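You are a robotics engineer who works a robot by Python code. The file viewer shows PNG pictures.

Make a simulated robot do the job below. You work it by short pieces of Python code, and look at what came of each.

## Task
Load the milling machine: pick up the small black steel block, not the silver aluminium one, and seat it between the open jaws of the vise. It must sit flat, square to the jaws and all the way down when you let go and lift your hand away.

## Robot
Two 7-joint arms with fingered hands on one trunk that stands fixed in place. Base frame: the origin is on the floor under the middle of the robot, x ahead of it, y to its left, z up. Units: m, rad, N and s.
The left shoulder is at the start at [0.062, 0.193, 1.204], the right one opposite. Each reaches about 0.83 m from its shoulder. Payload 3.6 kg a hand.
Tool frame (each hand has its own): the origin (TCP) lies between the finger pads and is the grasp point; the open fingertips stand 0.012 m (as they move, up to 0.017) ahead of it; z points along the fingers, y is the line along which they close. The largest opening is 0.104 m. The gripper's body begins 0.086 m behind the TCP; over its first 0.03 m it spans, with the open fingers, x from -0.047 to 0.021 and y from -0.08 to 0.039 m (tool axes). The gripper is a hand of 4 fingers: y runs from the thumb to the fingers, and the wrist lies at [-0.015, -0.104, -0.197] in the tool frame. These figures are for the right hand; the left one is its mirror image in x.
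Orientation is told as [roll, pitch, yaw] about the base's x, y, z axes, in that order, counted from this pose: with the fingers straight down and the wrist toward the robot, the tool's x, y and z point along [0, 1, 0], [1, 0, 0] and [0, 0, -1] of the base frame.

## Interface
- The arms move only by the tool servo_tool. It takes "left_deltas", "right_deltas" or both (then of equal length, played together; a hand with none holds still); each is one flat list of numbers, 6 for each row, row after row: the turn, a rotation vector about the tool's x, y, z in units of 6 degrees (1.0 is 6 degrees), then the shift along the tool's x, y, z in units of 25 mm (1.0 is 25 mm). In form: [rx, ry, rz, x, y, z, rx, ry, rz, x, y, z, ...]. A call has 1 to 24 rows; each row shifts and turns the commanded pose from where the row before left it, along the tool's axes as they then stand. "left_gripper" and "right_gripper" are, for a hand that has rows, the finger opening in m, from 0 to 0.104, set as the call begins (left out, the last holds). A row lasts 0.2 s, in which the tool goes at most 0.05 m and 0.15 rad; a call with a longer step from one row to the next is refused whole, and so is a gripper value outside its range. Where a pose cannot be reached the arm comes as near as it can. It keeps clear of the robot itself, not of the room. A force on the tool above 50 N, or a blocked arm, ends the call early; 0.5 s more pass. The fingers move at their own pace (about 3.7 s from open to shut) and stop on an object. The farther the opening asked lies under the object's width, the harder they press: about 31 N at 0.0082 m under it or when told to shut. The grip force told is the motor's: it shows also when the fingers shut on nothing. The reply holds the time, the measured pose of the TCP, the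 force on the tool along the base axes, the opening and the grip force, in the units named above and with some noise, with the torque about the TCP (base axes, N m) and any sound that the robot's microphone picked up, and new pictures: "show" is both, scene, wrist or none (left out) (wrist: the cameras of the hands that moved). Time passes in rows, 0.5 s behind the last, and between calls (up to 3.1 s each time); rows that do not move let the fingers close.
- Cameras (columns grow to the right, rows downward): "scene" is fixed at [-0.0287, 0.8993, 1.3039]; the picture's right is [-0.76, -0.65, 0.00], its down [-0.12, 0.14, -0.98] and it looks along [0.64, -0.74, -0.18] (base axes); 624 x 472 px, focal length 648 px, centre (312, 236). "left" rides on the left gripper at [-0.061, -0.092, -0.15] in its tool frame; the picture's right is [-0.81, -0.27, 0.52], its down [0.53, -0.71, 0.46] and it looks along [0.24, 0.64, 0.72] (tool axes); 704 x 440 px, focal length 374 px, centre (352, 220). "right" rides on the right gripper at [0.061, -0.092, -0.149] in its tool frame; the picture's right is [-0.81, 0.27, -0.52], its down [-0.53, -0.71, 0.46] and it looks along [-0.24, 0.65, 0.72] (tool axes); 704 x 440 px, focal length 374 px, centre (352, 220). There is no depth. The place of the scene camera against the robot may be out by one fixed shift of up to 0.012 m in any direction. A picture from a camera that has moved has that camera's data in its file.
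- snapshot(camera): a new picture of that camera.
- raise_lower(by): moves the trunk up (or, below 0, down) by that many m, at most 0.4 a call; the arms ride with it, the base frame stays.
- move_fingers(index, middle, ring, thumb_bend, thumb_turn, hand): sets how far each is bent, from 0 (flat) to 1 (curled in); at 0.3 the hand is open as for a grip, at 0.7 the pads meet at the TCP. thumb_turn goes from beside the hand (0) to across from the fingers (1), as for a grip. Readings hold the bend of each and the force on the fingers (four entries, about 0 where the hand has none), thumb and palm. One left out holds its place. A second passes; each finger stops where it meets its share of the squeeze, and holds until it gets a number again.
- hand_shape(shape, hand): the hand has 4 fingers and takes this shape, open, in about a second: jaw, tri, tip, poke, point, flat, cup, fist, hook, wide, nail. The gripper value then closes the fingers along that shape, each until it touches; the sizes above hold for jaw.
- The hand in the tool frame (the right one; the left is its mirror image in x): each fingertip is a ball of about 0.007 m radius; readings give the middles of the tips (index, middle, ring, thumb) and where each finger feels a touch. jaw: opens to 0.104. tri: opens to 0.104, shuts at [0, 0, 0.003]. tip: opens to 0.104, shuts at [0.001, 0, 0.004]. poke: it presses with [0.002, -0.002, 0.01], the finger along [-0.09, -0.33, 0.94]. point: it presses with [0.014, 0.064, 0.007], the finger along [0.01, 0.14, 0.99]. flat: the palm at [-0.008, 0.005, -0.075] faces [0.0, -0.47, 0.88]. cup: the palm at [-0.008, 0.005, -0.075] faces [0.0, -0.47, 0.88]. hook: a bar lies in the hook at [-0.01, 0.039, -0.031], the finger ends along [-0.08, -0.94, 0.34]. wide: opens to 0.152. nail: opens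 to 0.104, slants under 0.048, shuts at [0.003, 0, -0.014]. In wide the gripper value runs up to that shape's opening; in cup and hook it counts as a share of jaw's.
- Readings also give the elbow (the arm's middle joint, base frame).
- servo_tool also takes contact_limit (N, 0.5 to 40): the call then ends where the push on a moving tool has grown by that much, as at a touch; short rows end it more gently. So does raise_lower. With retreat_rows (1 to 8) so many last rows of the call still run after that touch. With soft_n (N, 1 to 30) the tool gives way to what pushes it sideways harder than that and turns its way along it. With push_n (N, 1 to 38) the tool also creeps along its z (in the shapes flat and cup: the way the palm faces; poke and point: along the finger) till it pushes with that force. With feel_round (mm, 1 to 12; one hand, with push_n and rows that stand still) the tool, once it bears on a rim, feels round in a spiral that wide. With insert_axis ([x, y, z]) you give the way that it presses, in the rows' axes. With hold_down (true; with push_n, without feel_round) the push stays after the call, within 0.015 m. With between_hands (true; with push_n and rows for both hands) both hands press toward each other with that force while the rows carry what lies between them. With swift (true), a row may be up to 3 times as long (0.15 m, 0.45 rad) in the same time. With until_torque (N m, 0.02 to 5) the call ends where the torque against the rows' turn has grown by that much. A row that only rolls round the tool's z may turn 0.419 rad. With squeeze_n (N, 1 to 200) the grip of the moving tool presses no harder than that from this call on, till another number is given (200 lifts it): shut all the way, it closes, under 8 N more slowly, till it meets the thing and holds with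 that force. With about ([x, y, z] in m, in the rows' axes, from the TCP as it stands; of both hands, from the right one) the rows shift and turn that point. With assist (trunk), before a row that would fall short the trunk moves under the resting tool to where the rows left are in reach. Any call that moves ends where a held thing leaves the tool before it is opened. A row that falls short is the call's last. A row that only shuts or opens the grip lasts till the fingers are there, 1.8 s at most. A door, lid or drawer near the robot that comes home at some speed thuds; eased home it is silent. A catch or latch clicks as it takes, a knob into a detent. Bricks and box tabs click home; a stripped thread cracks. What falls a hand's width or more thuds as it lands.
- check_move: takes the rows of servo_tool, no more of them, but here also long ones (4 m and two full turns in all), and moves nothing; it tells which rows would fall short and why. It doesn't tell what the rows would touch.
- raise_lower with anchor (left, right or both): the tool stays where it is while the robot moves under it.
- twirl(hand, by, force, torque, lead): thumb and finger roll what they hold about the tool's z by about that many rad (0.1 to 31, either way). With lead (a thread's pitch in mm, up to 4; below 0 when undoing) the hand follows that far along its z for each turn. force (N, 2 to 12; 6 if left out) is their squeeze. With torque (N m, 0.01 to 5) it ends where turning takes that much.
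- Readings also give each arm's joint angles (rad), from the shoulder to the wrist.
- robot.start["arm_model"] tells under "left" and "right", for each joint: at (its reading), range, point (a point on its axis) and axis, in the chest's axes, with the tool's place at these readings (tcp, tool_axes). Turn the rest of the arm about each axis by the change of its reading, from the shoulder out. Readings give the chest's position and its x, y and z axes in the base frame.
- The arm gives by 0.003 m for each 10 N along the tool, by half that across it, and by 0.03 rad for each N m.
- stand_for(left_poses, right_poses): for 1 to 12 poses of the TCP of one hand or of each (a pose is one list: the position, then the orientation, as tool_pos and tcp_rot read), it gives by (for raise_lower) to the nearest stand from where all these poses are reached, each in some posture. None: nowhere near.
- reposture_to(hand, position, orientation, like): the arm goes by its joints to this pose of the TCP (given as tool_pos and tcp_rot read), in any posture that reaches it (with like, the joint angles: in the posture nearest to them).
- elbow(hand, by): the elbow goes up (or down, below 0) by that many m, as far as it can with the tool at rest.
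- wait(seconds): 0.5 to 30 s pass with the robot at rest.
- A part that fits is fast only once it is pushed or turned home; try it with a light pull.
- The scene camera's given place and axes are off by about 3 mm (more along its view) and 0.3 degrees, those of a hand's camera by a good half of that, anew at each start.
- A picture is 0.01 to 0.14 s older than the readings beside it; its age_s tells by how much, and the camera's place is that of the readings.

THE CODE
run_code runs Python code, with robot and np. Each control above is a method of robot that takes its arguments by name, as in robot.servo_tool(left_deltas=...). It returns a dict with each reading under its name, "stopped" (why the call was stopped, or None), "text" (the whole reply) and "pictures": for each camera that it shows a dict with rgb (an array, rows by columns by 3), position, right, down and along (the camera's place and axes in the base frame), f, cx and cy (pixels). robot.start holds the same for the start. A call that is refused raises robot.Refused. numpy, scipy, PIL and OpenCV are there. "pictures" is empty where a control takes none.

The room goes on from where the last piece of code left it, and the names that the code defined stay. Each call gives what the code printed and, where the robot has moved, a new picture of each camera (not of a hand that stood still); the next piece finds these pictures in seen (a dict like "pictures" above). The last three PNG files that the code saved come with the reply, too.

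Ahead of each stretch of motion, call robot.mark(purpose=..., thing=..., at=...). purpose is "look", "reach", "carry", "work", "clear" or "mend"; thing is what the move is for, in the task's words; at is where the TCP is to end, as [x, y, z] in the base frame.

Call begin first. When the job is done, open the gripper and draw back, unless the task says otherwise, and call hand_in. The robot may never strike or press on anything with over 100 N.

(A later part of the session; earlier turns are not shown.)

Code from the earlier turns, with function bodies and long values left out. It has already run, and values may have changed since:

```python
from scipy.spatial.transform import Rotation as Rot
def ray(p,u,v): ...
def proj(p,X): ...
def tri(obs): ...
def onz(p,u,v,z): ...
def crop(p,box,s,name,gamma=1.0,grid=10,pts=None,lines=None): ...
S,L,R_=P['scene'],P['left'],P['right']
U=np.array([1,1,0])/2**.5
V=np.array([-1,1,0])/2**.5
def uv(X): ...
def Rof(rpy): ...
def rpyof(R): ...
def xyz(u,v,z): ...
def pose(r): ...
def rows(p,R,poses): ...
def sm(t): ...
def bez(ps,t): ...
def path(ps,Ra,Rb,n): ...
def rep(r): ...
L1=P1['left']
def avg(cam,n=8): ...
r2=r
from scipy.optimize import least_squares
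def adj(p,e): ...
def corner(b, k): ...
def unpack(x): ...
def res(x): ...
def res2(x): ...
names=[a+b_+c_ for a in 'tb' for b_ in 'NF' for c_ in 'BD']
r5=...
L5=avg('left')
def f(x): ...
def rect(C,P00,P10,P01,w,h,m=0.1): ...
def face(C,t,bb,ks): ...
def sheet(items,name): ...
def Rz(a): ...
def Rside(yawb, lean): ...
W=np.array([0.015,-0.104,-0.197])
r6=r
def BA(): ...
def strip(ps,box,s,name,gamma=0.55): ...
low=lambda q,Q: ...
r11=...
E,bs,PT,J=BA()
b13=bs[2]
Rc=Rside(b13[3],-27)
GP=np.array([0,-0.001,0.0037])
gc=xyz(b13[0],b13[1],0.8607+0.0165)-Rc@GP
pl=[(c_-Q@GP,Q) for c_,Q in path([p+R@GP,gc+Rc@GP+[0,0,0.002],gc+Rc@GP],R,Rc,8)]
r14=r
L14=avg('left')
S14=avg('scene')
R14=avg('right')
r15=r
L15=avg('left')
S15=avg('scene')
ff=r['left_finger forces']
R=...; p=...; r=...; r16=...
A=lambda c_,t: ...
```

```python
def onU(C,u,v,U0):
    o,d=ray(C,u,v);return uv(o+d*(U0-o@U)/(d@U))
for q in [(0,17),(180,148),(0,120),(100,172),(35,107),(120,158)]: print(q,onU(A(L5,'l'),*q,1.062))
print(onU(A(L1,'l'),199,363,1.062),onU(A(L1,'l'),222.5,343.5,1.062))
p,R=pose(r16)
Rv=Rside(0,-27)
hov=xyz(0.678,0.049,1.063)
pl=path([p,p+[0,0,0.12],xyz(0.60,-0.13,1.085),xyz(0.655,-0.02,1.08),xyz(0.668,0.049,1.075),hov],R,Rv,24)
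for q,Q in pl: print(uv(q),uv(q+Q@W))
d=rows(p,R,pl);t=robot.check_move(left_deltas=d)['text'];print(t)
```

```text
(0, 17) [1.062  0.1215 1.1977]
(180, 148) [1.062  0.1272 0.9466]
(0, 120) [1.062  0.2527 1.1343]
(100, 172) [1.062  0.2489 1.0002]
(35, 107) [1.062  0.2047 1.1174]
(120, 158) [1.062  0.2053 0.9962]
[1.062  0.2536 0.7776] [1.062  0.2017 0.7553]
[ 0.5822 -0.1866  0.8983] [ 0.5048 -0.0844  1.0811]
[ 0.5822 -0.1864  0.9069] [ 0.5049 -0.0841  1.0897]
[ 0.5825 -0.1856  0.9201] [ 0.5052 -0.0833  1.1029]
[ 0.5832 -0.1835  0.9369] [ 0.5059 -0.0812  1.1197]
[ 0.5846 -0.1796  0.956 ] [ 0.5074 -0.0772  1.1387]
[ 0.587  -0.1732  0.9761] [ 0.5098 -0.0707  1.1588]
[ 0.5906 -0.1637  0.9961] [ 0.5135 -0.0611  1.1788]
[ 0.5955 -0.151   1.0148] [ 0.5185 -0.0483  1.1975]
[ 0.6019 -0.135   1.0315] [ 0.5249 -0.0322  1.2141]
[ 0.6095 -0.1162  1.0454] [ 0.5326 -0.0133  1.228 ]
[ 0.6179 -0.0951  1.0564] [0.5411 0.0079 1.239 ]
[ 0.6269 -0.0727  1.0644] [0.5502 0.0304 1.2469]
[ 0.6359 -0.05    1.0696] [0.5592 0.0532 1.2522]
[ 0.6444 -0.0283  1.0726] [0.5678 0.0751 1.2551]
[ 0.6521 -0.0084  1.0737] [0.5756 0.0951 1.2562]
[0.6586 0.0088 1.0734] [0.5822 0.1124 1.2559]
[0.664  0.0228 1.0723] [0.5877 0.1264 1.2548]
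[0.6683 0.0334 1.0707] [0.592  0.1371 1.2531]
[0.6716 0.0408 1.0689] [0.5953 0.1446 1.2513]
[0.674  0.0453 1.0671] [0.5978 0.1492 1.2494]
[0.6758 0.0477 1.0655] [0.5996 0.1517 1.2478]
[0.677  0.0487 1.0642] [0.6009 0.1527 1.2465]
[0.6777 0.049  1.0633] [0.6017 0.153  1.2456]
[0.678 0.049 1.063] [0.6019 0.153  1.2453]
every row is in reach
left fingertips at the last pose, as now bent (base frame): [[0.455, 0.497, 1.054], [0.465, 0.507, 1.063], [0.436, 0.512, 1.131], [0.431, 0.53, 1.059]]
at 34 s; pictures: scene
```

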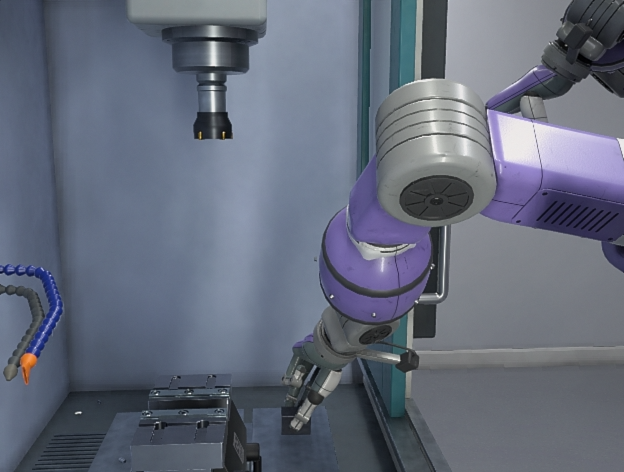

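```python
robot.mark(purpose="carry",thing="small black steel block",at=[float(x) for x in xyz(0.698,0.0505,1.045)])
r=robot.servo_tool(left_deltas=d);rep(r);r17=r
L17=avg('left');S17=avg('scene')
crop(L17,(300,180,520,400),5,'a.png',0.6);crop(S17,(125,335,265,455),9,'b.png',0.7,grid=5)
```

```text
stopped None t 38.7
  left_tool_pos [0.4456, 0.5144, 1.0621]
  left_tcp_rot [0.468, -0.002, -0.787]
  left_ft_force [0.0, 0.1, -2.7]
  left_moment [-0.04, 0.01, -0.01]
  left_width 0.0232
  left_gripper_force 11.6
  left_shape tri
  left_bend [0.61, 0.61, 1.0, 0.6, 1.0]
  left_finger forces [6.3, 4.3, 0.1, 0.0, 10.8, 0.1]
  left_fingertips [[-0.0079, 0.0193, 0.0041], [0.0071, 0.0195, 0.0045], [0.0255, -0.0041, -0.0662], [0.0004, -0.0209, 0.003]]
  left_touch [[-0.0083, 0.0143, 0.004], [0.0081, 0.0147, 0.0038], None, [0.0005, -0.0163, 0.0029]]
  left_joint angles [0.328, 2.365, -0.667, 1.758, 0.471, 0.487, 0.846]
  left_elbow [0.1059, 0.4251, 1.4093]
  left joints allow a turn about the tool's z of [4.712, -2.443]
  chest position [0.0437, 0.0003, 1.2129]
  uv [0.6788 0.0486 1.0621]
at 39 s; pictures: scene, left, a.png, b.png
```

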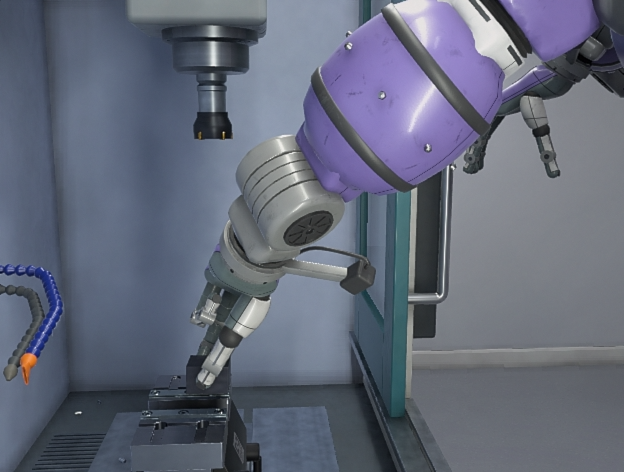

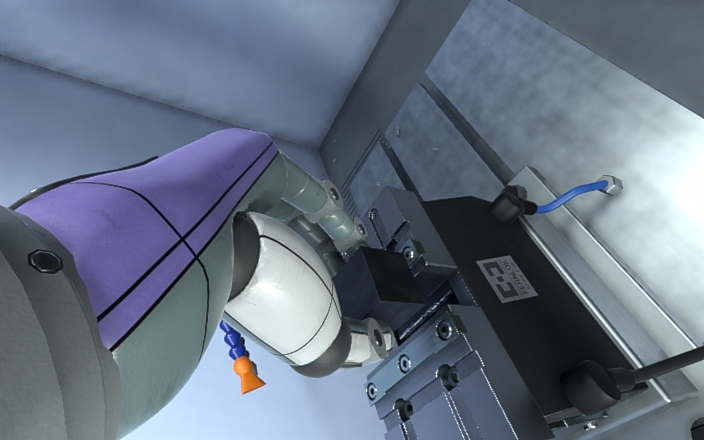

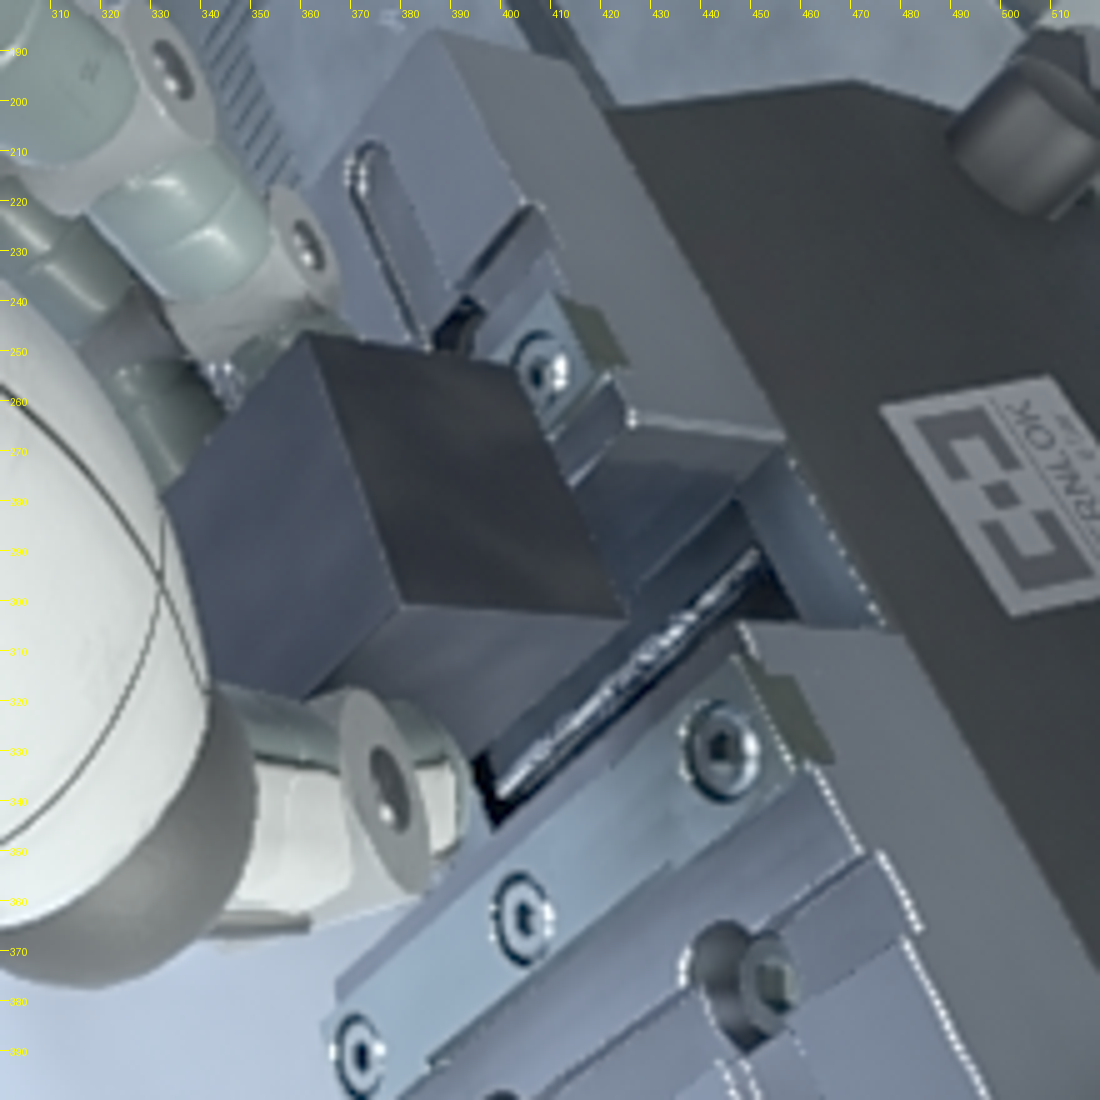

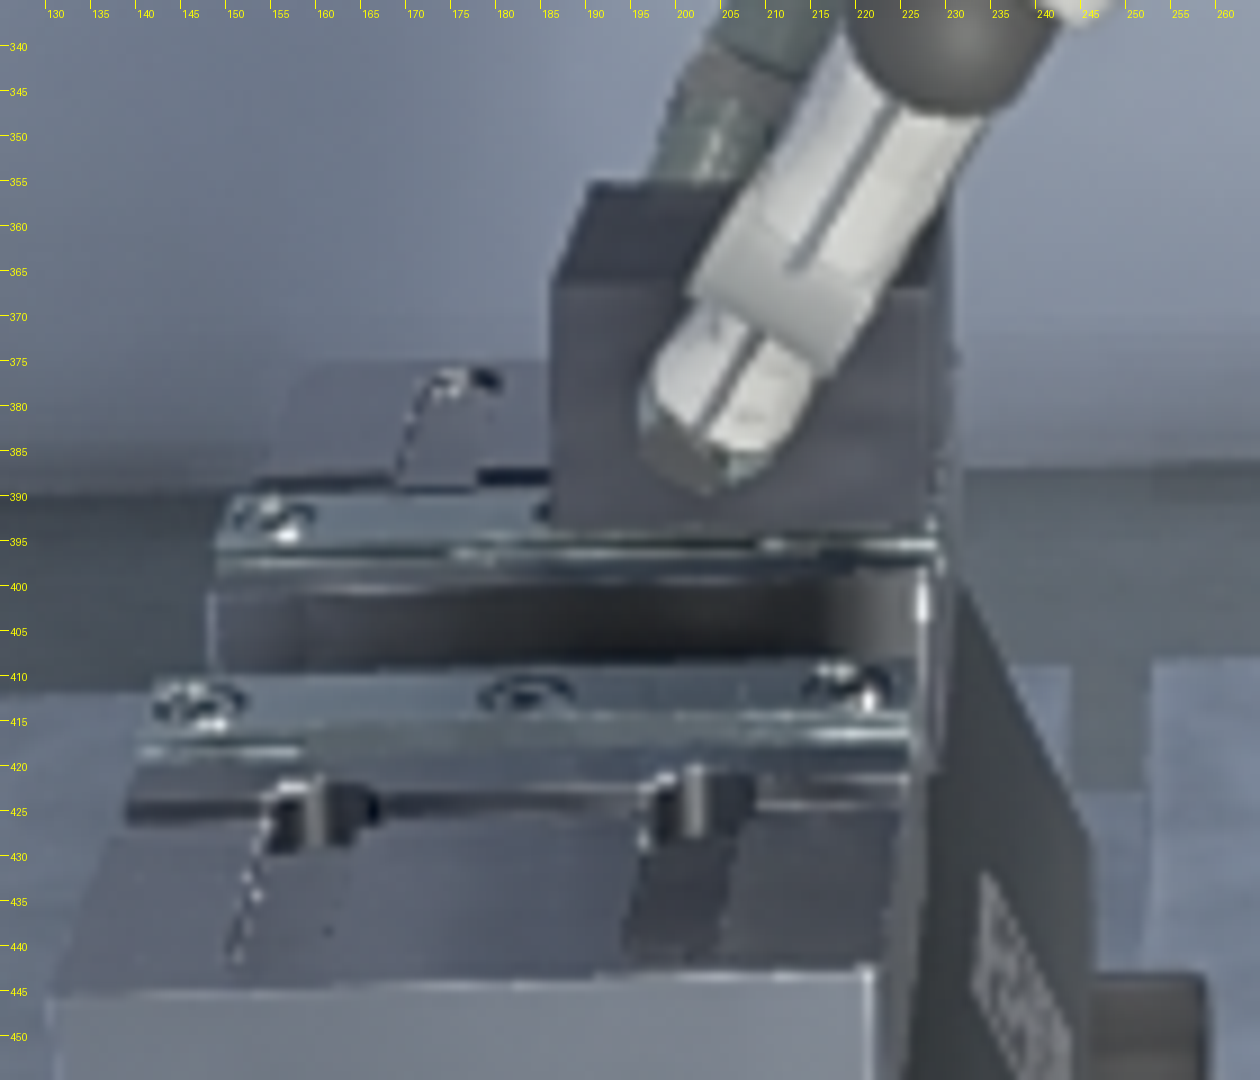

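```python
L17=avg('left',16)
crop(L17,(395,228,485,342),10,'a.png',0.55,grid=5);crop(L17,(325,238,435,340),10,'b.png',0.45,grid=5);crop(L17,(355,315,470,410),10,'c.png',0.7,grid=5)
```

```text
at 39 s; pictures: a.png, b.png, c.png
```

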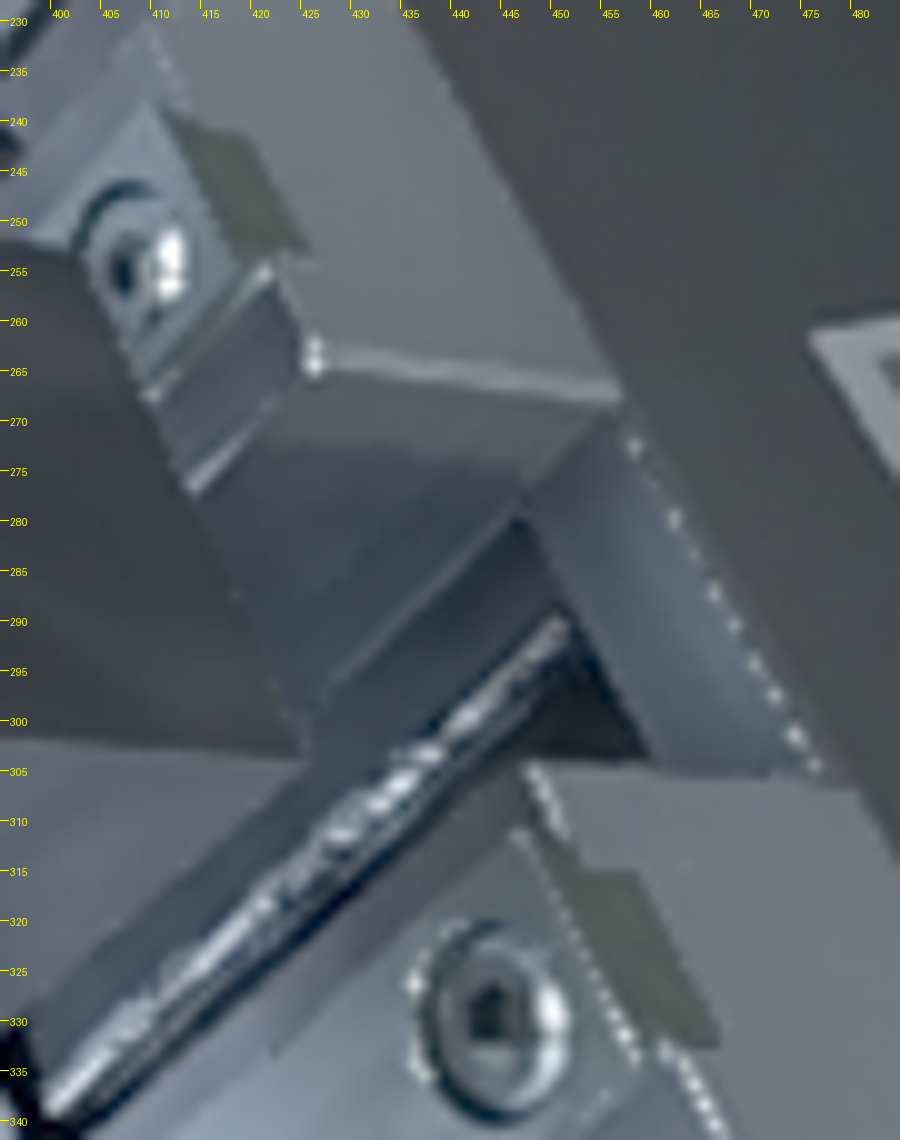

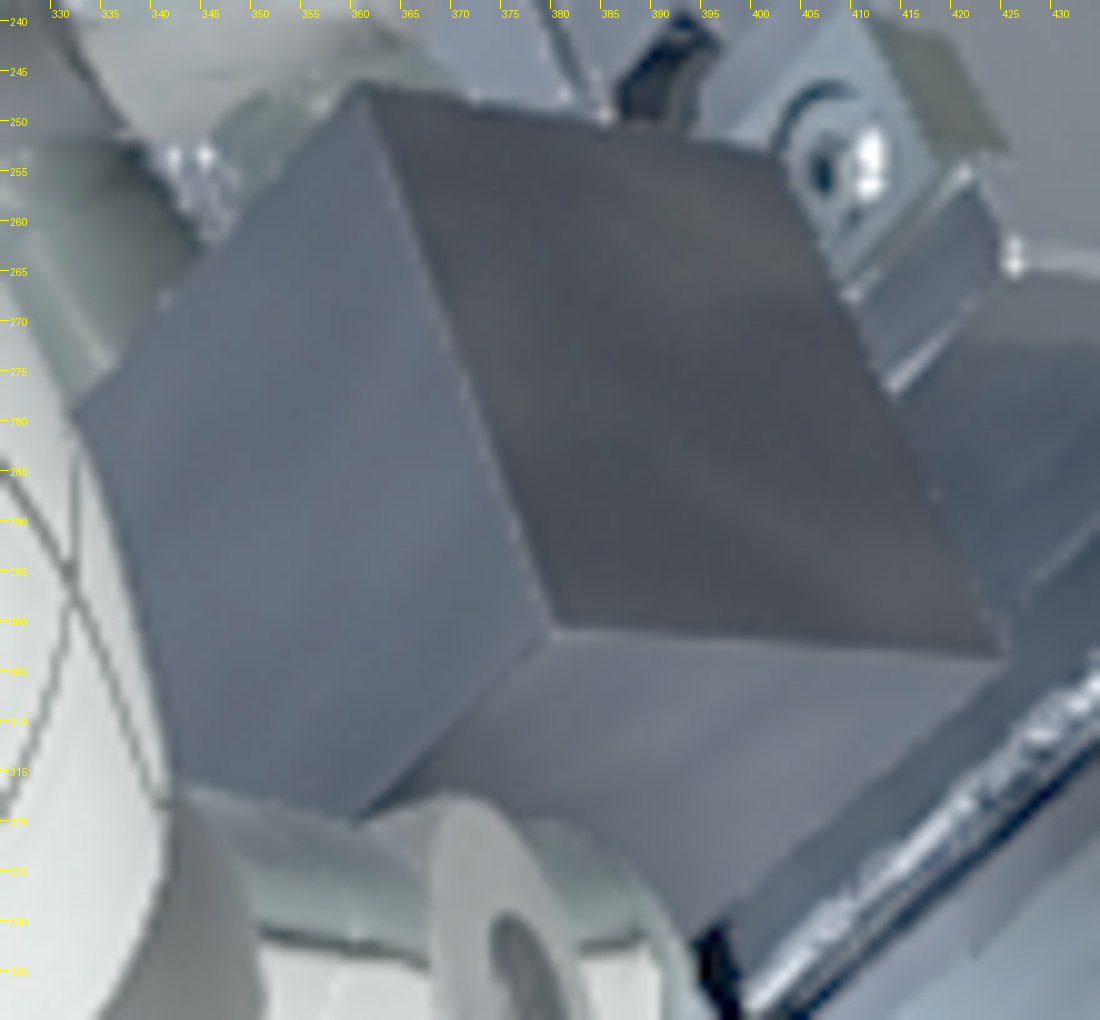

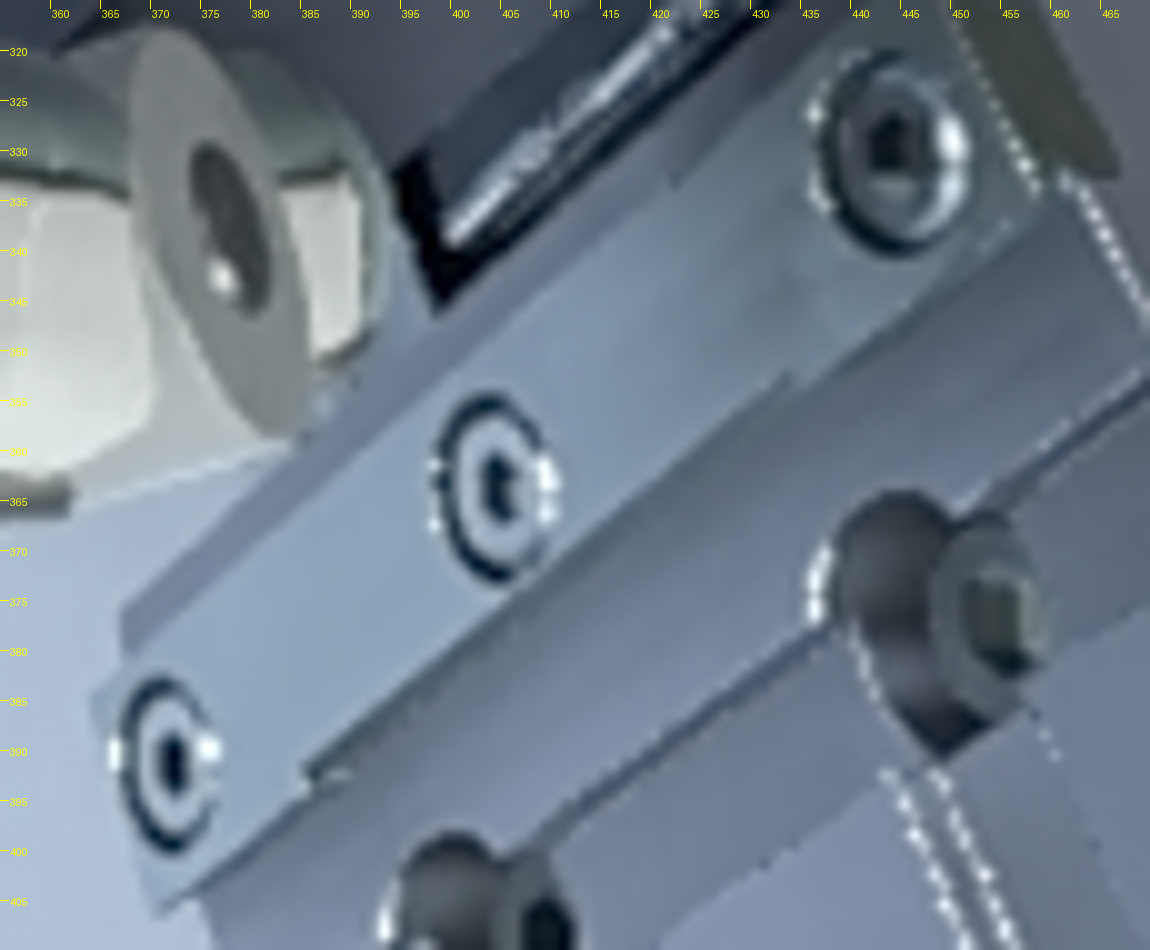

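```python
DIM=np.array([0.0395,0.030,0.0269])
def vpt(v,k):
    # v: u,v,ztop,yaw,halfgap,platew,halflen,screwpitch,step,ledge
    hg,pw,hl,sp,st,lg=v[4:10]
    T={'s1':(-sp,-hg-pw/2,0),'s2':(0,-hg-pw/2,0),'s3':(sp,-hg-pw/2,0),'n1':(-sp,hg+pw/2,0),'n2':(0,hg+pw/2,0),'n3':(sp,hg+pw/2,0),
    'niD':(-hl,hg,0),'niB':(hl,hg,0),'noD':(-hl,hg+pw,0),'noB':(hl,hg+pw,0),'fiD':(-hl,-hg,0),'fiB':(hl,-hg,0),'foD':(-hl,-hg-pw,0),'foB':(hl,-hg-pw,0),
    'flD':(-hl,-hg+lg,-st),'flB':(hl,-hg+lg,-st),'nlD':(-hl,hg-lg,-st),'nlB':(hl,hg-lg,-st)}[k]
    return xyz(*(v[:3]+Rz(v[3])@T))
def bpt(q,k):
    T=np.array([1 if k[2]=='B' else -1,1 if k[1]=='N' else -1,1 if k[0]=='t' else -1])*DIM/2
    return xyz(*(q[:3]+Rot.from_rotvec(q[3:]).apply(T)))
vS=dict(s1=(222.5,391),s2=(189,391.7),s3=(155.3,392.4),n1=(219.3,411.5),n2=(183.5,412.5),n3=(147,413.3),niD=(226.7,408),niB=(141.8,410.3),flD=(228,398.5),flB=(148.3,400.7))
vL1=dict(n1=(252.8,411.8),n2=(236.5,387.2),n3=(221.5,365.5),niD=(260.5,411.5),niB=(222.7,357.3),nlD=(266,406))
vL0=dict(s1=(348.5,288),flD=(350.5,298.5))
v17=dict(s1=(408.2,254.3),n1=(444,330.3),n2=(404.3,363.7),n3=(371.6,391.5),niD=(446.8,310.3),niB=(363.5,384.7),noD=(459.3,335.5),noB=(370.8,406.8),foD=(410.2,238.2),fiD=(419,255.3),flD=(426.3,264),nlD=(447.8,304.3))
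b17=dict(tFD=(361.2,246.3),bFD=(402.8,253.2),bND=(425.8,304),tND=(380.3,300.9))
e17=[('tFD','tFB',(333,279)),('tND','tNB',(360.5,320)),('bND','bNB',(397,330))]
s17=dict(tFB=(190.2,355.3),tNB=(186,366.7),tND=(227.8,366.8),bNB=(186.3,394),bND=(228,393.7))
def ldist(a,b_,q):
    t=(b_-a)/np.linalg.norm(b_-a);return t[0]*(q[1]-a[1])-t[1]*(q[0]-a[0])
def fitv(views):
    n=len(views)
    def un(x): return x[:6],x[6:12],x[12:22],x[22:34].reshape(2,6),x[34:].reshape(n,12)
    def rs(x):
        es,el,v,J0,Q=un(x);CS=adj(S,es);o=[]
        for C,ob in [(CS,vS),(adj(adj(L,el),J0[0]),vL0),(adj(adj(L1,el),J0[1]),vL1)]:
            for k,q in ob.items(): o+=list((proj(C,vpt(v,k))-q)/0.4)
        for (Lc,vo,bo,eo,so),q12 in zip(views,Q):
            C=adj(adj(Lc,el),q12[6:]);q6=q12[:6]
            for k,q in vo.items(): o+=list((proj(C,vpt(v,k))-q)/0.5)
            for k,q in bo.items(): o+=list((proj(C,bpt(q6,k))-q)/0.4)
            for a,b_,q in eo: o.append(ldist(proj(C,bpt(q6,a)),proj(C,bpt(q6,b_)),q)/0.4)
            for k,q in so.items(): o+=list((proj(CS,bpt(q6,k))-q)/0.4)
            o+=list(q12[6:9]/0.0007)+list(q12[9:]/0.002)
        o+=list((es-E['s'])/0.002)+list((el-E['l'])/0.0015)+list((J0[:,:3]/0.0007).ravel())+list((J0[:,3:]/0.002).ravel())
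        return np.array(o)
    x0=np.r_[E['s'],E['l'],[0.699,0.0505,1.029,0,0.0165,0.013,0.04,0.034,0.0035,0.005],np.zeros(12),np.tile(np.r_[0.68,0.05,1.055,np.zeros(9)],n)]
    s=least_squares(rs,x0,x_scale=0.001);es,el,v,J0,Q=un(s.x);cov=np.linalg.inv(s.jac.T@s.jac)
    print('cost',s.cost,len(s.fun),'max',abs(s.fun).max());print('vise',v)
    for i,q in enumerate(Q):
        g=np.zeros(len(x0));g[34+12*i+1]=1;g[13]=-1
        print('block',q[:3],'deg',np.degrees(q[3:6]),'sd',np.degrees(np.sqrt(np.diag(cov))[37+12*i:40+12*i]),'rel mm',1000*(Rz(-v[3])@(q[:3]-v[:3])+[0,0,v[8]-DIM[2]/2]),'sdV',1000*np.sqrt(g@cov@g),'relyaw',np.degrees(q[5]-v[3]))
    return es,el,v,Q
views=[(L17,v17,b17,e17,s17)]
es,el,vv,Q=fitv(views)
```

```text
cost 24.287327971931973 111 max 2.111607447635464
vise [0.7    0.0506 1.029  0.     0.0172 0.0128 0.0398 0.0336 0.0035 0.0045]
block [0.6778 0.0501 1.0567] deg [-0.005  -0.9288 -1.3943] sd [0.2959 0.3283 0.35  ] rel mm [-22.269   -0.4346  17.8002] sdV 0.2571578737166396 relyaw -1.3964181440715648
at 39 s; pictures: none, as the robot has not moved
```

```python
MUV=np.array([U,V,[0,0,1]]).T
p,R=pose(r17);q=Q[0]
cb=R.T@(xyz(*q[:3])-p)
Rt=Rz(vv[3])@Rot.from_rotvec(-(MUV@q[3:6])).as_matrix()@R
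seat=xyz(vv[0],vv[1],vv[2]-vv[8]+DIM[2]/2)
c0=p+R@cb;c1=seat+[0,0,0.0075]
pl=[(c_-Q_@cb,Q_) for c_,Q_ in path([c0,c1+[0,0,0.006],c1],R,Rt,7)]
robot.mark(purpose="carry",thing="small black steel block",at=[float(x) for x in seat-Rt@cb])
r=robot.servo_tool(left_deltas=rows(p,R,pl));rep(r);r18=r;print(uv(pl[-1][0]),rpyof(Rt))
L18=avg('left',12);S18=avg('scene')
p,R=pose(r18);p17,R17=pose(r17)
pred=lambda rr,k:pose(rr)[0]+pose(rr)[1]@R17.T@(bpt(q[:6],k)-p17)
C=adj(L18,el)
print({k:proj(C,pred(r18,k)) for k in names},{k:proj(C,vpt(vv,k)) for k in v17})
crop(L18,(325,205,480,380),7,'a.png',0.5,grid=5,pts=[proj(C,pred(r18,k)) for k in b17]+[proj(C,vpt(vv,k)) for k in v17])
crop(S18,(135,350,245,430),11,'b.png',0.7,grid=5,pts=[proj(adj(S,es),pred(r18,k)) for k in s17])
```

```text
stopped None t 40.5
  left_tool_pos [0.4609, 0.5298, 1.0515]
  left_tcp_rot [0.454, 0.0, -0.768]
  left_ft_force [0.9, -0.8, -3.4]
  left_moment [0.01, 0.01, 0.01]
  left_width 0.0234
  left_gripper_force 10.9
  left_shape tri
  left_bend [0.6, 0.61, 1.0, 0.61, 1.0]
  left_finger forces [6.7, 3.9, 0.0, 0.1, 10.7, 0.0]
  left_fingertips [[-0.0079, 0.0193, 0.0041], [0.0071, 0.0195, 0.0045], [0.0255, -0.0041, -0.0662], [-0.0009, -0.021, 0.0035]]
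  left_touch [[-0.0089, 0.015, 0.0037], [0.0087, 0.0136, 0.004], None, [-0.0016, -0.0161, 0.0033]]
  left_joint angles [0.227, 2.33, -0.611, 1.648, 0.471, 0.518, 0.878]
  left_elbow [0.1279, 0.4302, 1.399]
  left joints allow a turn about the tool's z of [4.712, -2.618]
  chest position [0.0435, 0.0003, 1.2129]
  uv [0.7005 0.0487 1.0515]
[0.7012 0.0491 1.0518] [ 0.4518 -0.0017 -0.7626]
{'tNB': array([336.9438, 344.4721]), 'tND': array([382.079 , 299.2261]), 'tFB': array([323.3793, 291.4231]), 'tFD': array([361.9666, 244.5138]), 'bNB': array([380.7781, 344.0902]), 'bND': array([427.6379, 302.6324]), 'bFB': array([364.2189, 294.7106]), 'bFD': array([404.5172, 251.757 ])} {'s1': array([418.908 , 223.9498]), 'n1': array([460.8263, 303.6958]), 'n2': array([414.5954, 342.03  ]), 'n3': array([376.9919, 373.2104]), 'niD': array([463.4636, 283.1822]), 'niB': array([367.3824, 366.7487]), 'noD': array([477.7315, 308.9747]), 'noB': array([374.5326, 390.2741]), 'foD': array([421.2857, 206.9362]), 'fiD': array([431.3554, 225.1394]), 'flD': array([440.1381, 233.015 ]), 'nlD': array([464.0397, 275.4461])}
at 41 s; pictures: scene, left, a.png, b.png
```

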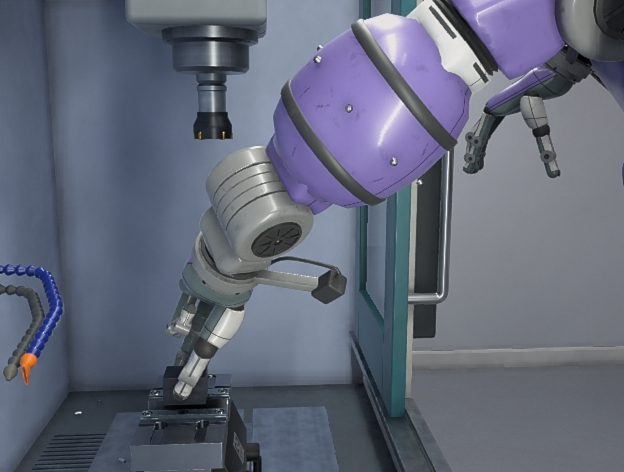

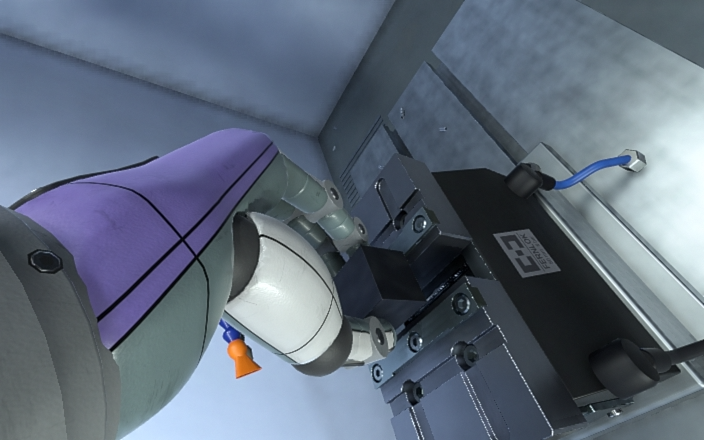

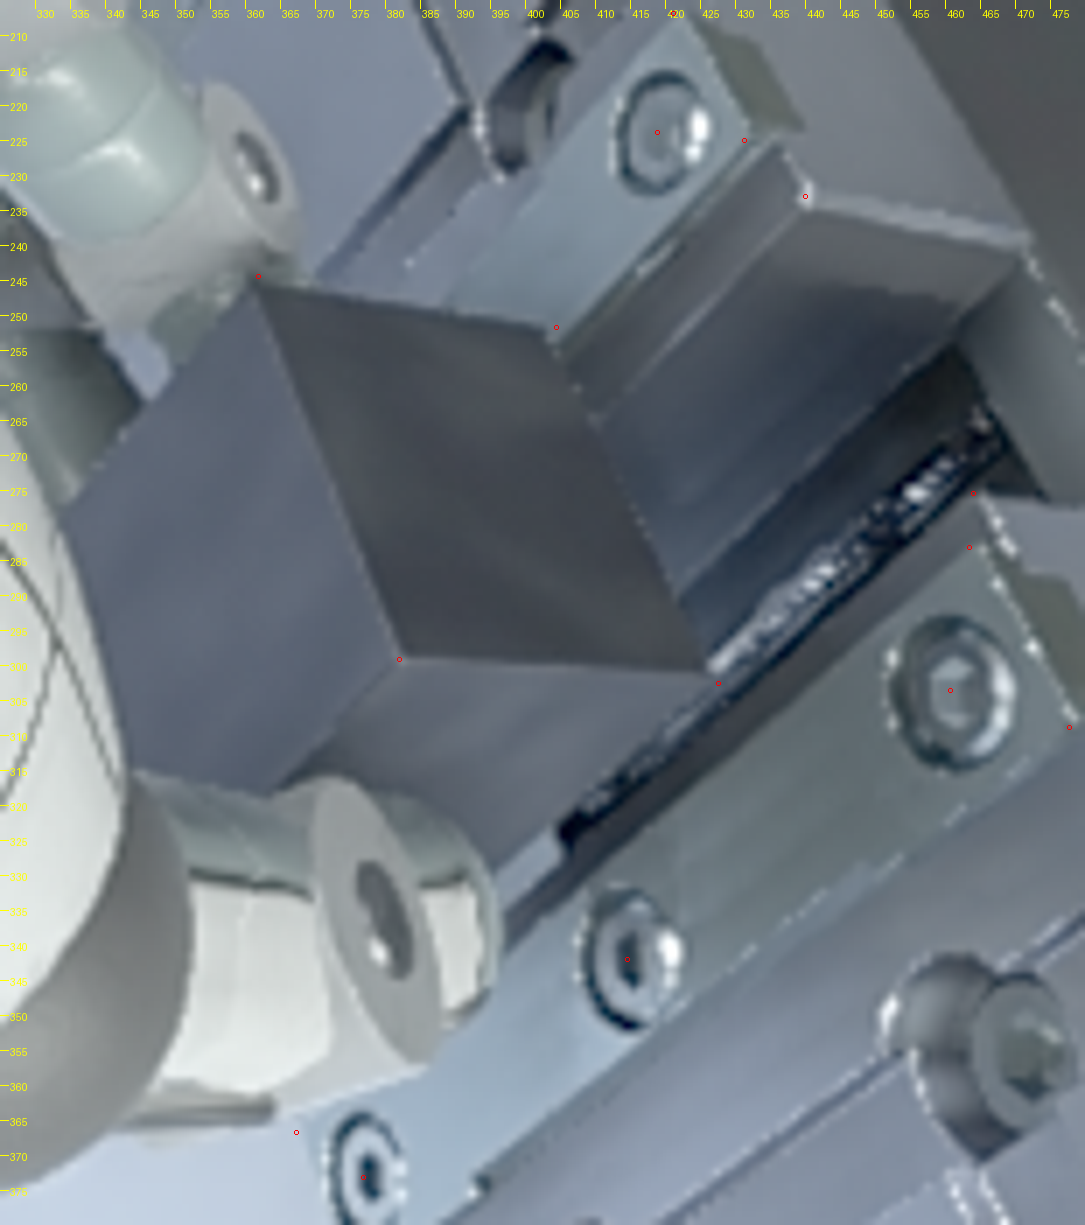

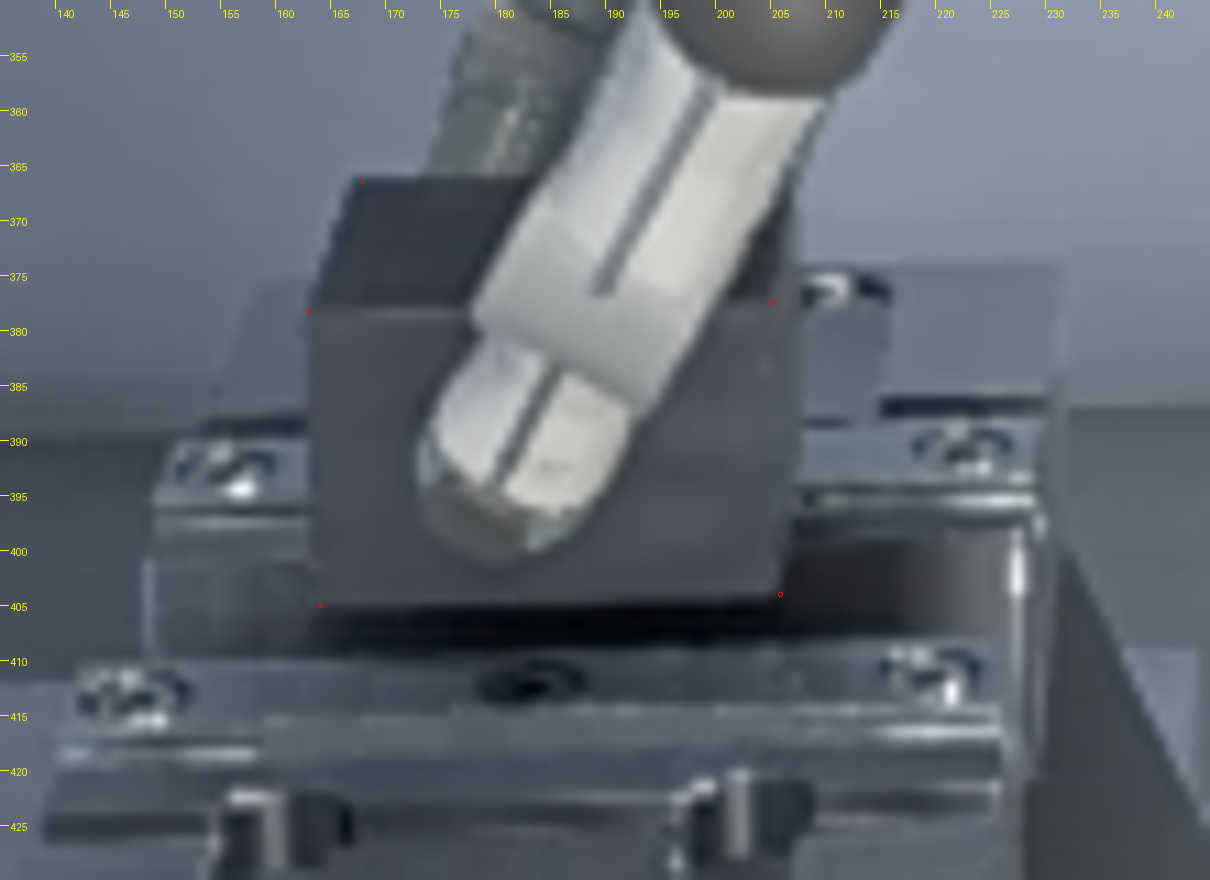

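```python
v18=dict(s1=(419.2,224),n1=(461,304),n2=(414.7,342),n3=(377.2,373.2),niD=(463.8,282.3),flD=(440.1,233),nlD=(465,275.7),fiD=(431.3,224.8))
b18=dict(tFD=(361.8,245.2),bFD=(403.3,252),bND=(426.5,301.3),tND=(382.3,298.7))
e18=[('tFD','tFB',(333.5,278.5)),('tND','tNB',(362.5,318.3)),('bND','bNB',(394.3,330.5))]
s18=dict(tFB=(167.3,366.1),tNB=(162.8,378),tND=(205.3,377.3),bNB=(163.5,405.3),bND=(205.9,404.2))
views.append((L18,v18,b18,e18,s18))
es,el,vv,Q=fitv(views)
p,R=pose(r18);print([uv(p+R@f) for f in r18['left_fingertips']])
```

```text
cost 33.51447831899375 154 max 2.2146945568920273
vise [0.7001 0.0506 1.0286 0.0008 0.0172 0.0128 0.0399 0.0337 0.0036 0.0044]
block [0.6779 0.0501 1.0563] deg [-0.0292 -0.8582 -1.4561] sd [0.2949 0.3255 0.3481] rel mm [-22.2859  -0.4731  17.8925] sdV 0.2520114053942589 relyaw -1.5003263534285805
block [0.7001 0.0497 1.0457] deg [-0.4712 -0.6826  0.2938] sd [0.2964 0.3244 0.3396] rel mm [-0.0476 -0.8575  7.3358] sdV 0.2494613589296521 relyaw 0.2495941449669814
[array([0.6956, 0.0293, 1.0444]), array([0.7092, 0.0294, 1.0506]), array([0.6943, 0.0527, 1.1222]), array([0.7009, 0.0697, 1.048 ])]
at 41 s; pictures: none, as the robot has not moved
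```

```python
q=Q[1];cb=R.T@(xyz(*q[:3])-p)
Rt=Rot.from_rotvec(-0.7*(MUV@q[3:6])).as_matrix()@R
seat=xyz(vv[0],vv[1],vv[2]-vv[8]+DIM[2]/2)
c0=p+R@cb
hs=[0.0062,0.0048,0.0034,0.0022,0.0012,0.0004,-0.0003,-0.001,-0.0016,-0.0022]
pl=[]
for i,h in enumerate(hs):
    s_=min((i+1)/2,1);c_=c0+(seat-c0)*s_;c_[2]=seat[2]+h
    Q_=R@Rot.from_rotvec(Rot.from_matrix(R.T@Rt).as_rotvec()*s_).as_matrix();pl.append((c_-Q_@cb,Q_))
r=robot.servo_tool(left_deltas=rows(p,R,pl)+[0.]*18,contact_limit=4.5);rep(r);r19=r;print([l for l in r['text'].split('\n') if 'heard' in l])
print(uv(pose(r)[0]+pose(r)[1]@cb)-uv(seat))
L19=avg('left',12);S19=avg('scene')
qs=np.r_[uv(seat),0,0,vv[3]]
C=adj(L19,el)
crop(L19,(325,195,480,370),7,'a.png',0.5,grid=5,pts=[proj(C,bpt(qs,k)) for k in b17]+[proj(C,vpt(vv,k)) for k in v17])
crop(S19,(135,350,245,430),11,'b.png',0.7,grid=5,pts=[proj(adj(S,es),bpt(qs,k)) for k in s17])
```

```text
stopped stopped in row 10 (left hand): the force on the tool changed by as much as was asked; the commanded pose now lies on the row's line, as far along as the tool got t 43.0
  left_tool_pos [0.4603, 0.5306, 1.0449]
  left_tcp_rot [0.446, 0.0, -0.769]
  left_ft_force [0.2, -1.0, -1.5]
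  left_moment [-0.01, -0.04, 0.01]
  left_width 0.0252
  left_gripper_force 11.1
  left_shape tri
  left_bend [0.61, 0.61, 1.0, 0.59, 1.0]
  left_finger forces [7.6, 4.1, 0.0, 0.0, 10.6, 0.0]
  left_fingertips [[-0.0079, 0.0193, 0.0041], [0.0071, 0.0195, 0.0045], [0.0255, -0.0041, -0.0662], [0.0011, -0.0224, 0.0027]]
  left_touch [[-0.0091, 0.0147, 0.0049], [0.0083, 0.0152, 0.0048], None, [-0.0002, -0.016, 0.0028]]
  left_joint angles [0.216, 2.316, -0.607, 1.644, 0.468, 0.517, 0.874]
  left_elbow [0.132, 0.4336, 1.3956]
  left joints allow a turn about the tool's z of [4.712, -2.618]
  chest position [0.0434, 0.0002, 1.2129]
  uv [0.7007 0.0497 1.0449]
[]
[0.     0.0001 0.0007]
at 43 s; pictures: scene, left, a.png, b.png
```

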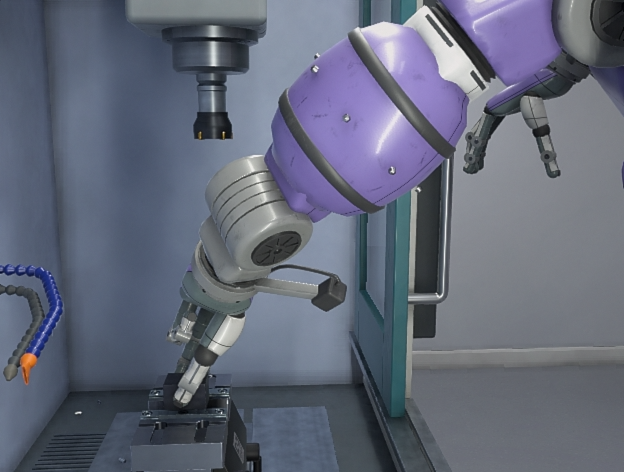

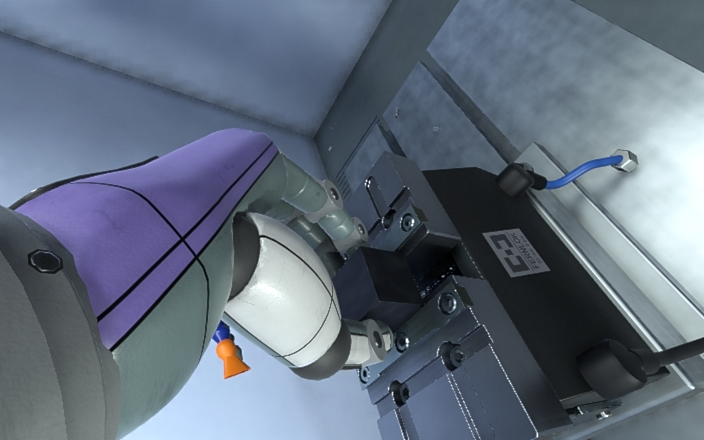

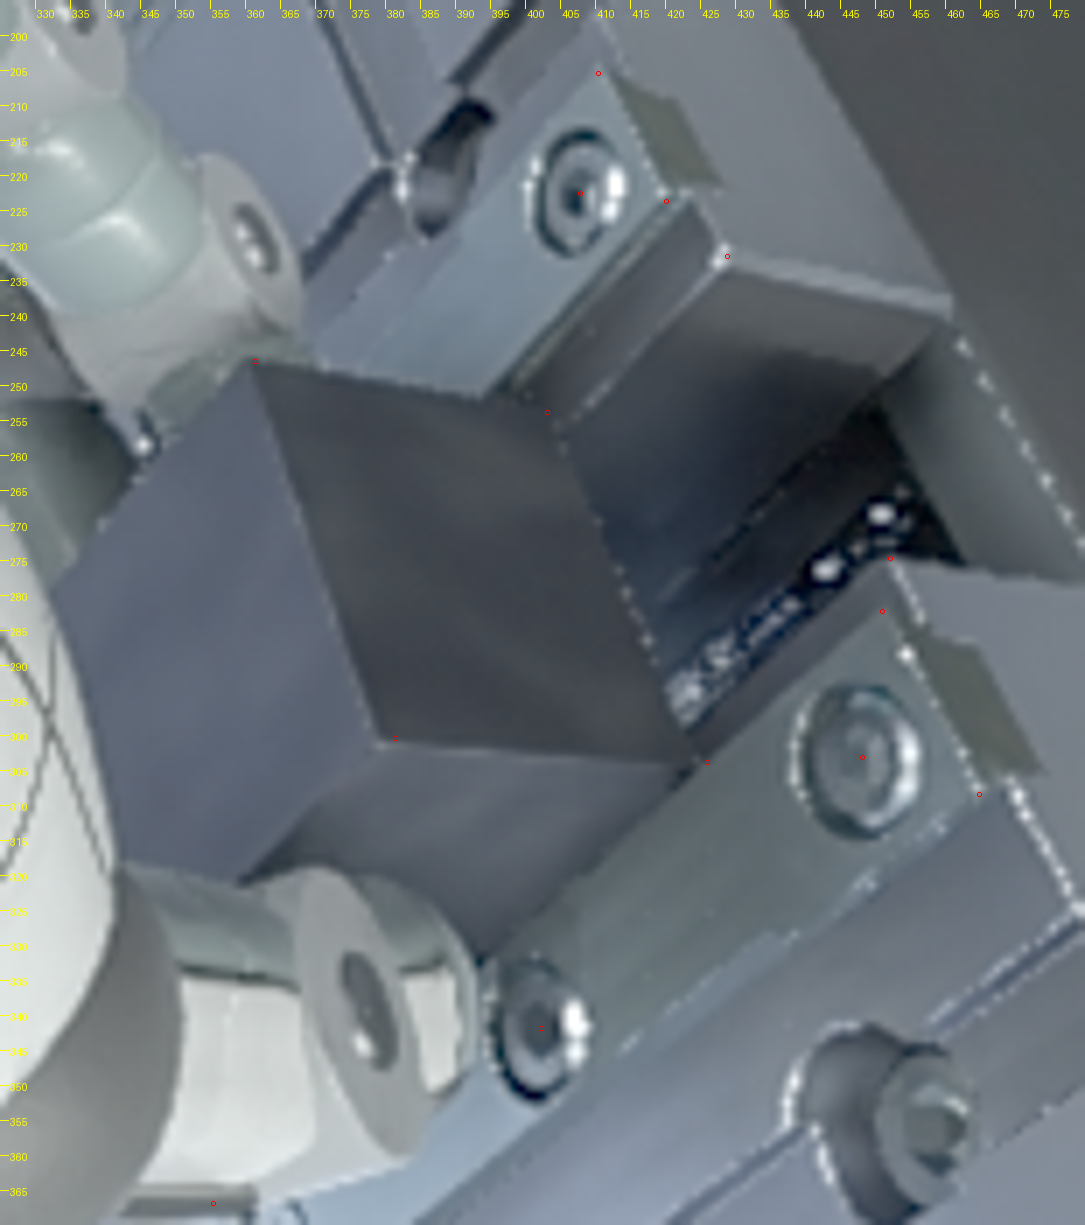

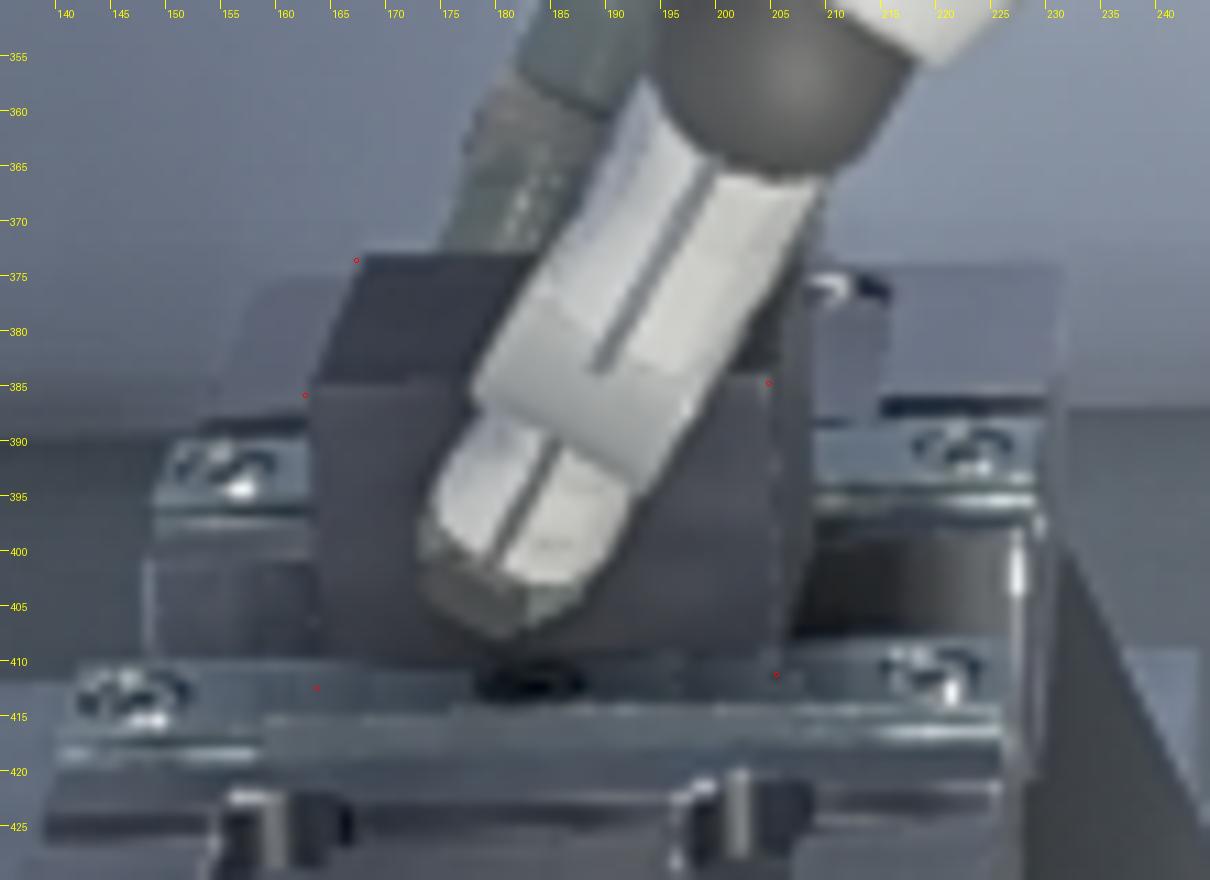

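```python
v19=dict(s1=(407.2,222.3),n1=(447.4,303.4),n2=(401.5,342),niD=(450.6,282),flD=(428.2,231.6),nlD=(451.9,274.5),fiD=(419.5,223.3),foD=(410,205))
b19=dict(tFD=(360.3,246.2),bFD=(402.3,253.6),tND=(379.3,301))
e19=[('tFD','tFB',(332.5,279)),('tND','tNB',(359,321)),('tND','bND',(421,304)),('bFD','bND',(417.3,286.3))]
s19=dict(tFB=(168.2,373),tNB=(163.2,385),tND=(204.9,383.9))
views.append((L19,v19,b19,e19,s19))
es,el,vv,Q=fitv(views)
```

```text
cost 35.701545678329666 192 max 2.1332458903091833
vise [0.7001 0.0505 1.0286 0.0005 0.0172 0.0128 0.0399 0.0337 0.0036 0.0044]
block [0.6778 0.05   1.0563] deg [-0.0365 -0.8601 -1.4637] sd [0.2944 0.3242 0.3473] rel mm [-22.3035  -0.4632  17.9001] sdV 0.24954955886952804 relyaw -1.4907678975712988
block [0.7001 0.0496 1.0458] deg [-0.4785 -0.6859  0.2895] sd [0.2959 0.3232 0.339 ] rel mm [-0.055  -0.8447  7.3381] sdV 0.2473533457481995 relyaw 0.2624119009100774
block [0.6995 0.0509 1.0394] deg [ 0.2827  0.3556 -0.6962] sd [0.3167 0.363  0.3907] rel mm [-0.6252  0.3999  1.0014] sdV 0.3104498446104095 relyaw -0.723262409333615
at 43 s; pictures: none, as the robot has not moved
```

```python
p,R=pose(r19);q=Q[2];cb=R.T@(xyz(*q[:3])-p);c0=p+R@cb
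Rt=Rz(np.radians(0.5))@R
pl=[(c_-Q_@cb,Q_) for c_,Q_ in path([c0,c0-[0,0,0.0018]],R,Rt,3)]
robot.mark(purpose="work",thing="small black steel block",at=[float(x) for x in pl[-1][0]])
r=robot.servo_tool(left_deltas=rows(p,R,pl)+[0.]*18,contact_limit=12);rep(r);r20=r
L20=avg('left',12);S20=avg('scene')
qs=np.r_[vv[0],vv[1],vv[2]-vv[8]+DIM[2]/2,0,0,vv[3]]
C=adj(L20,el)
crop(L20,(325,195,480,370),7,'a.png',0.5,grid=5,pts=[proj(C,bpt(qs,k)) for k in b17]+[proj(C,vpt(vv,k)) for k in v17])
crop(S20,(135,350,245,430),11,'b.png',0.7,grid=5,pts=[proj(adj(S,es),bpt(qs,k)) for k in s17])
```

```text
stopped None t 44.5
  left_tool_pos [0.4602, 0.5307, 1.0451]
  left_tcp_rot [0.445, 0.0, -0.758]
  left_ft_force [-1.1, 0.2, 0.6]
  left_mean force [-0.31, 0.43, 0.51]
  left_moment [-0.05, -0.02, -0.01]
  left_width 0.0241
  left_gripper_force 11.0
  left_shape tri
  left_bend [0.61, 0.61, 1.0, 0.6, 1.0]
  left_finger forces [9.4, 4.1, 0.0, 0.0, 10.7, 0.0]
  left_fingertips [[-0.0091, 0.0186, 0.0045], [0.0071, 0.0195, 0.0045], [0.0255, -0.0041, -0.0662], [-0.0002, -0.0212, 0.0037]]
  left_touch [[-0.0103, 0.016, 0.0072], [0.0083, 0.0146, 0.0042], None, [-0.0007, -0.0155, 0.0033]]
  left_joint angles [0.218, 2.318, -0.609, 1.649, 0.471, 0.508, 0.878]
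  left_elbow [0.1309, 0.4337, 1.3969]
  left joints allow a turn about the tool's z of [4.712, -2.618]
  chest position [0.0433, 0.0001, 1.2129]
  uv [0.7007 0.0499 1.0451]
at 44 s; pictures: scene, a.png, b.png
```

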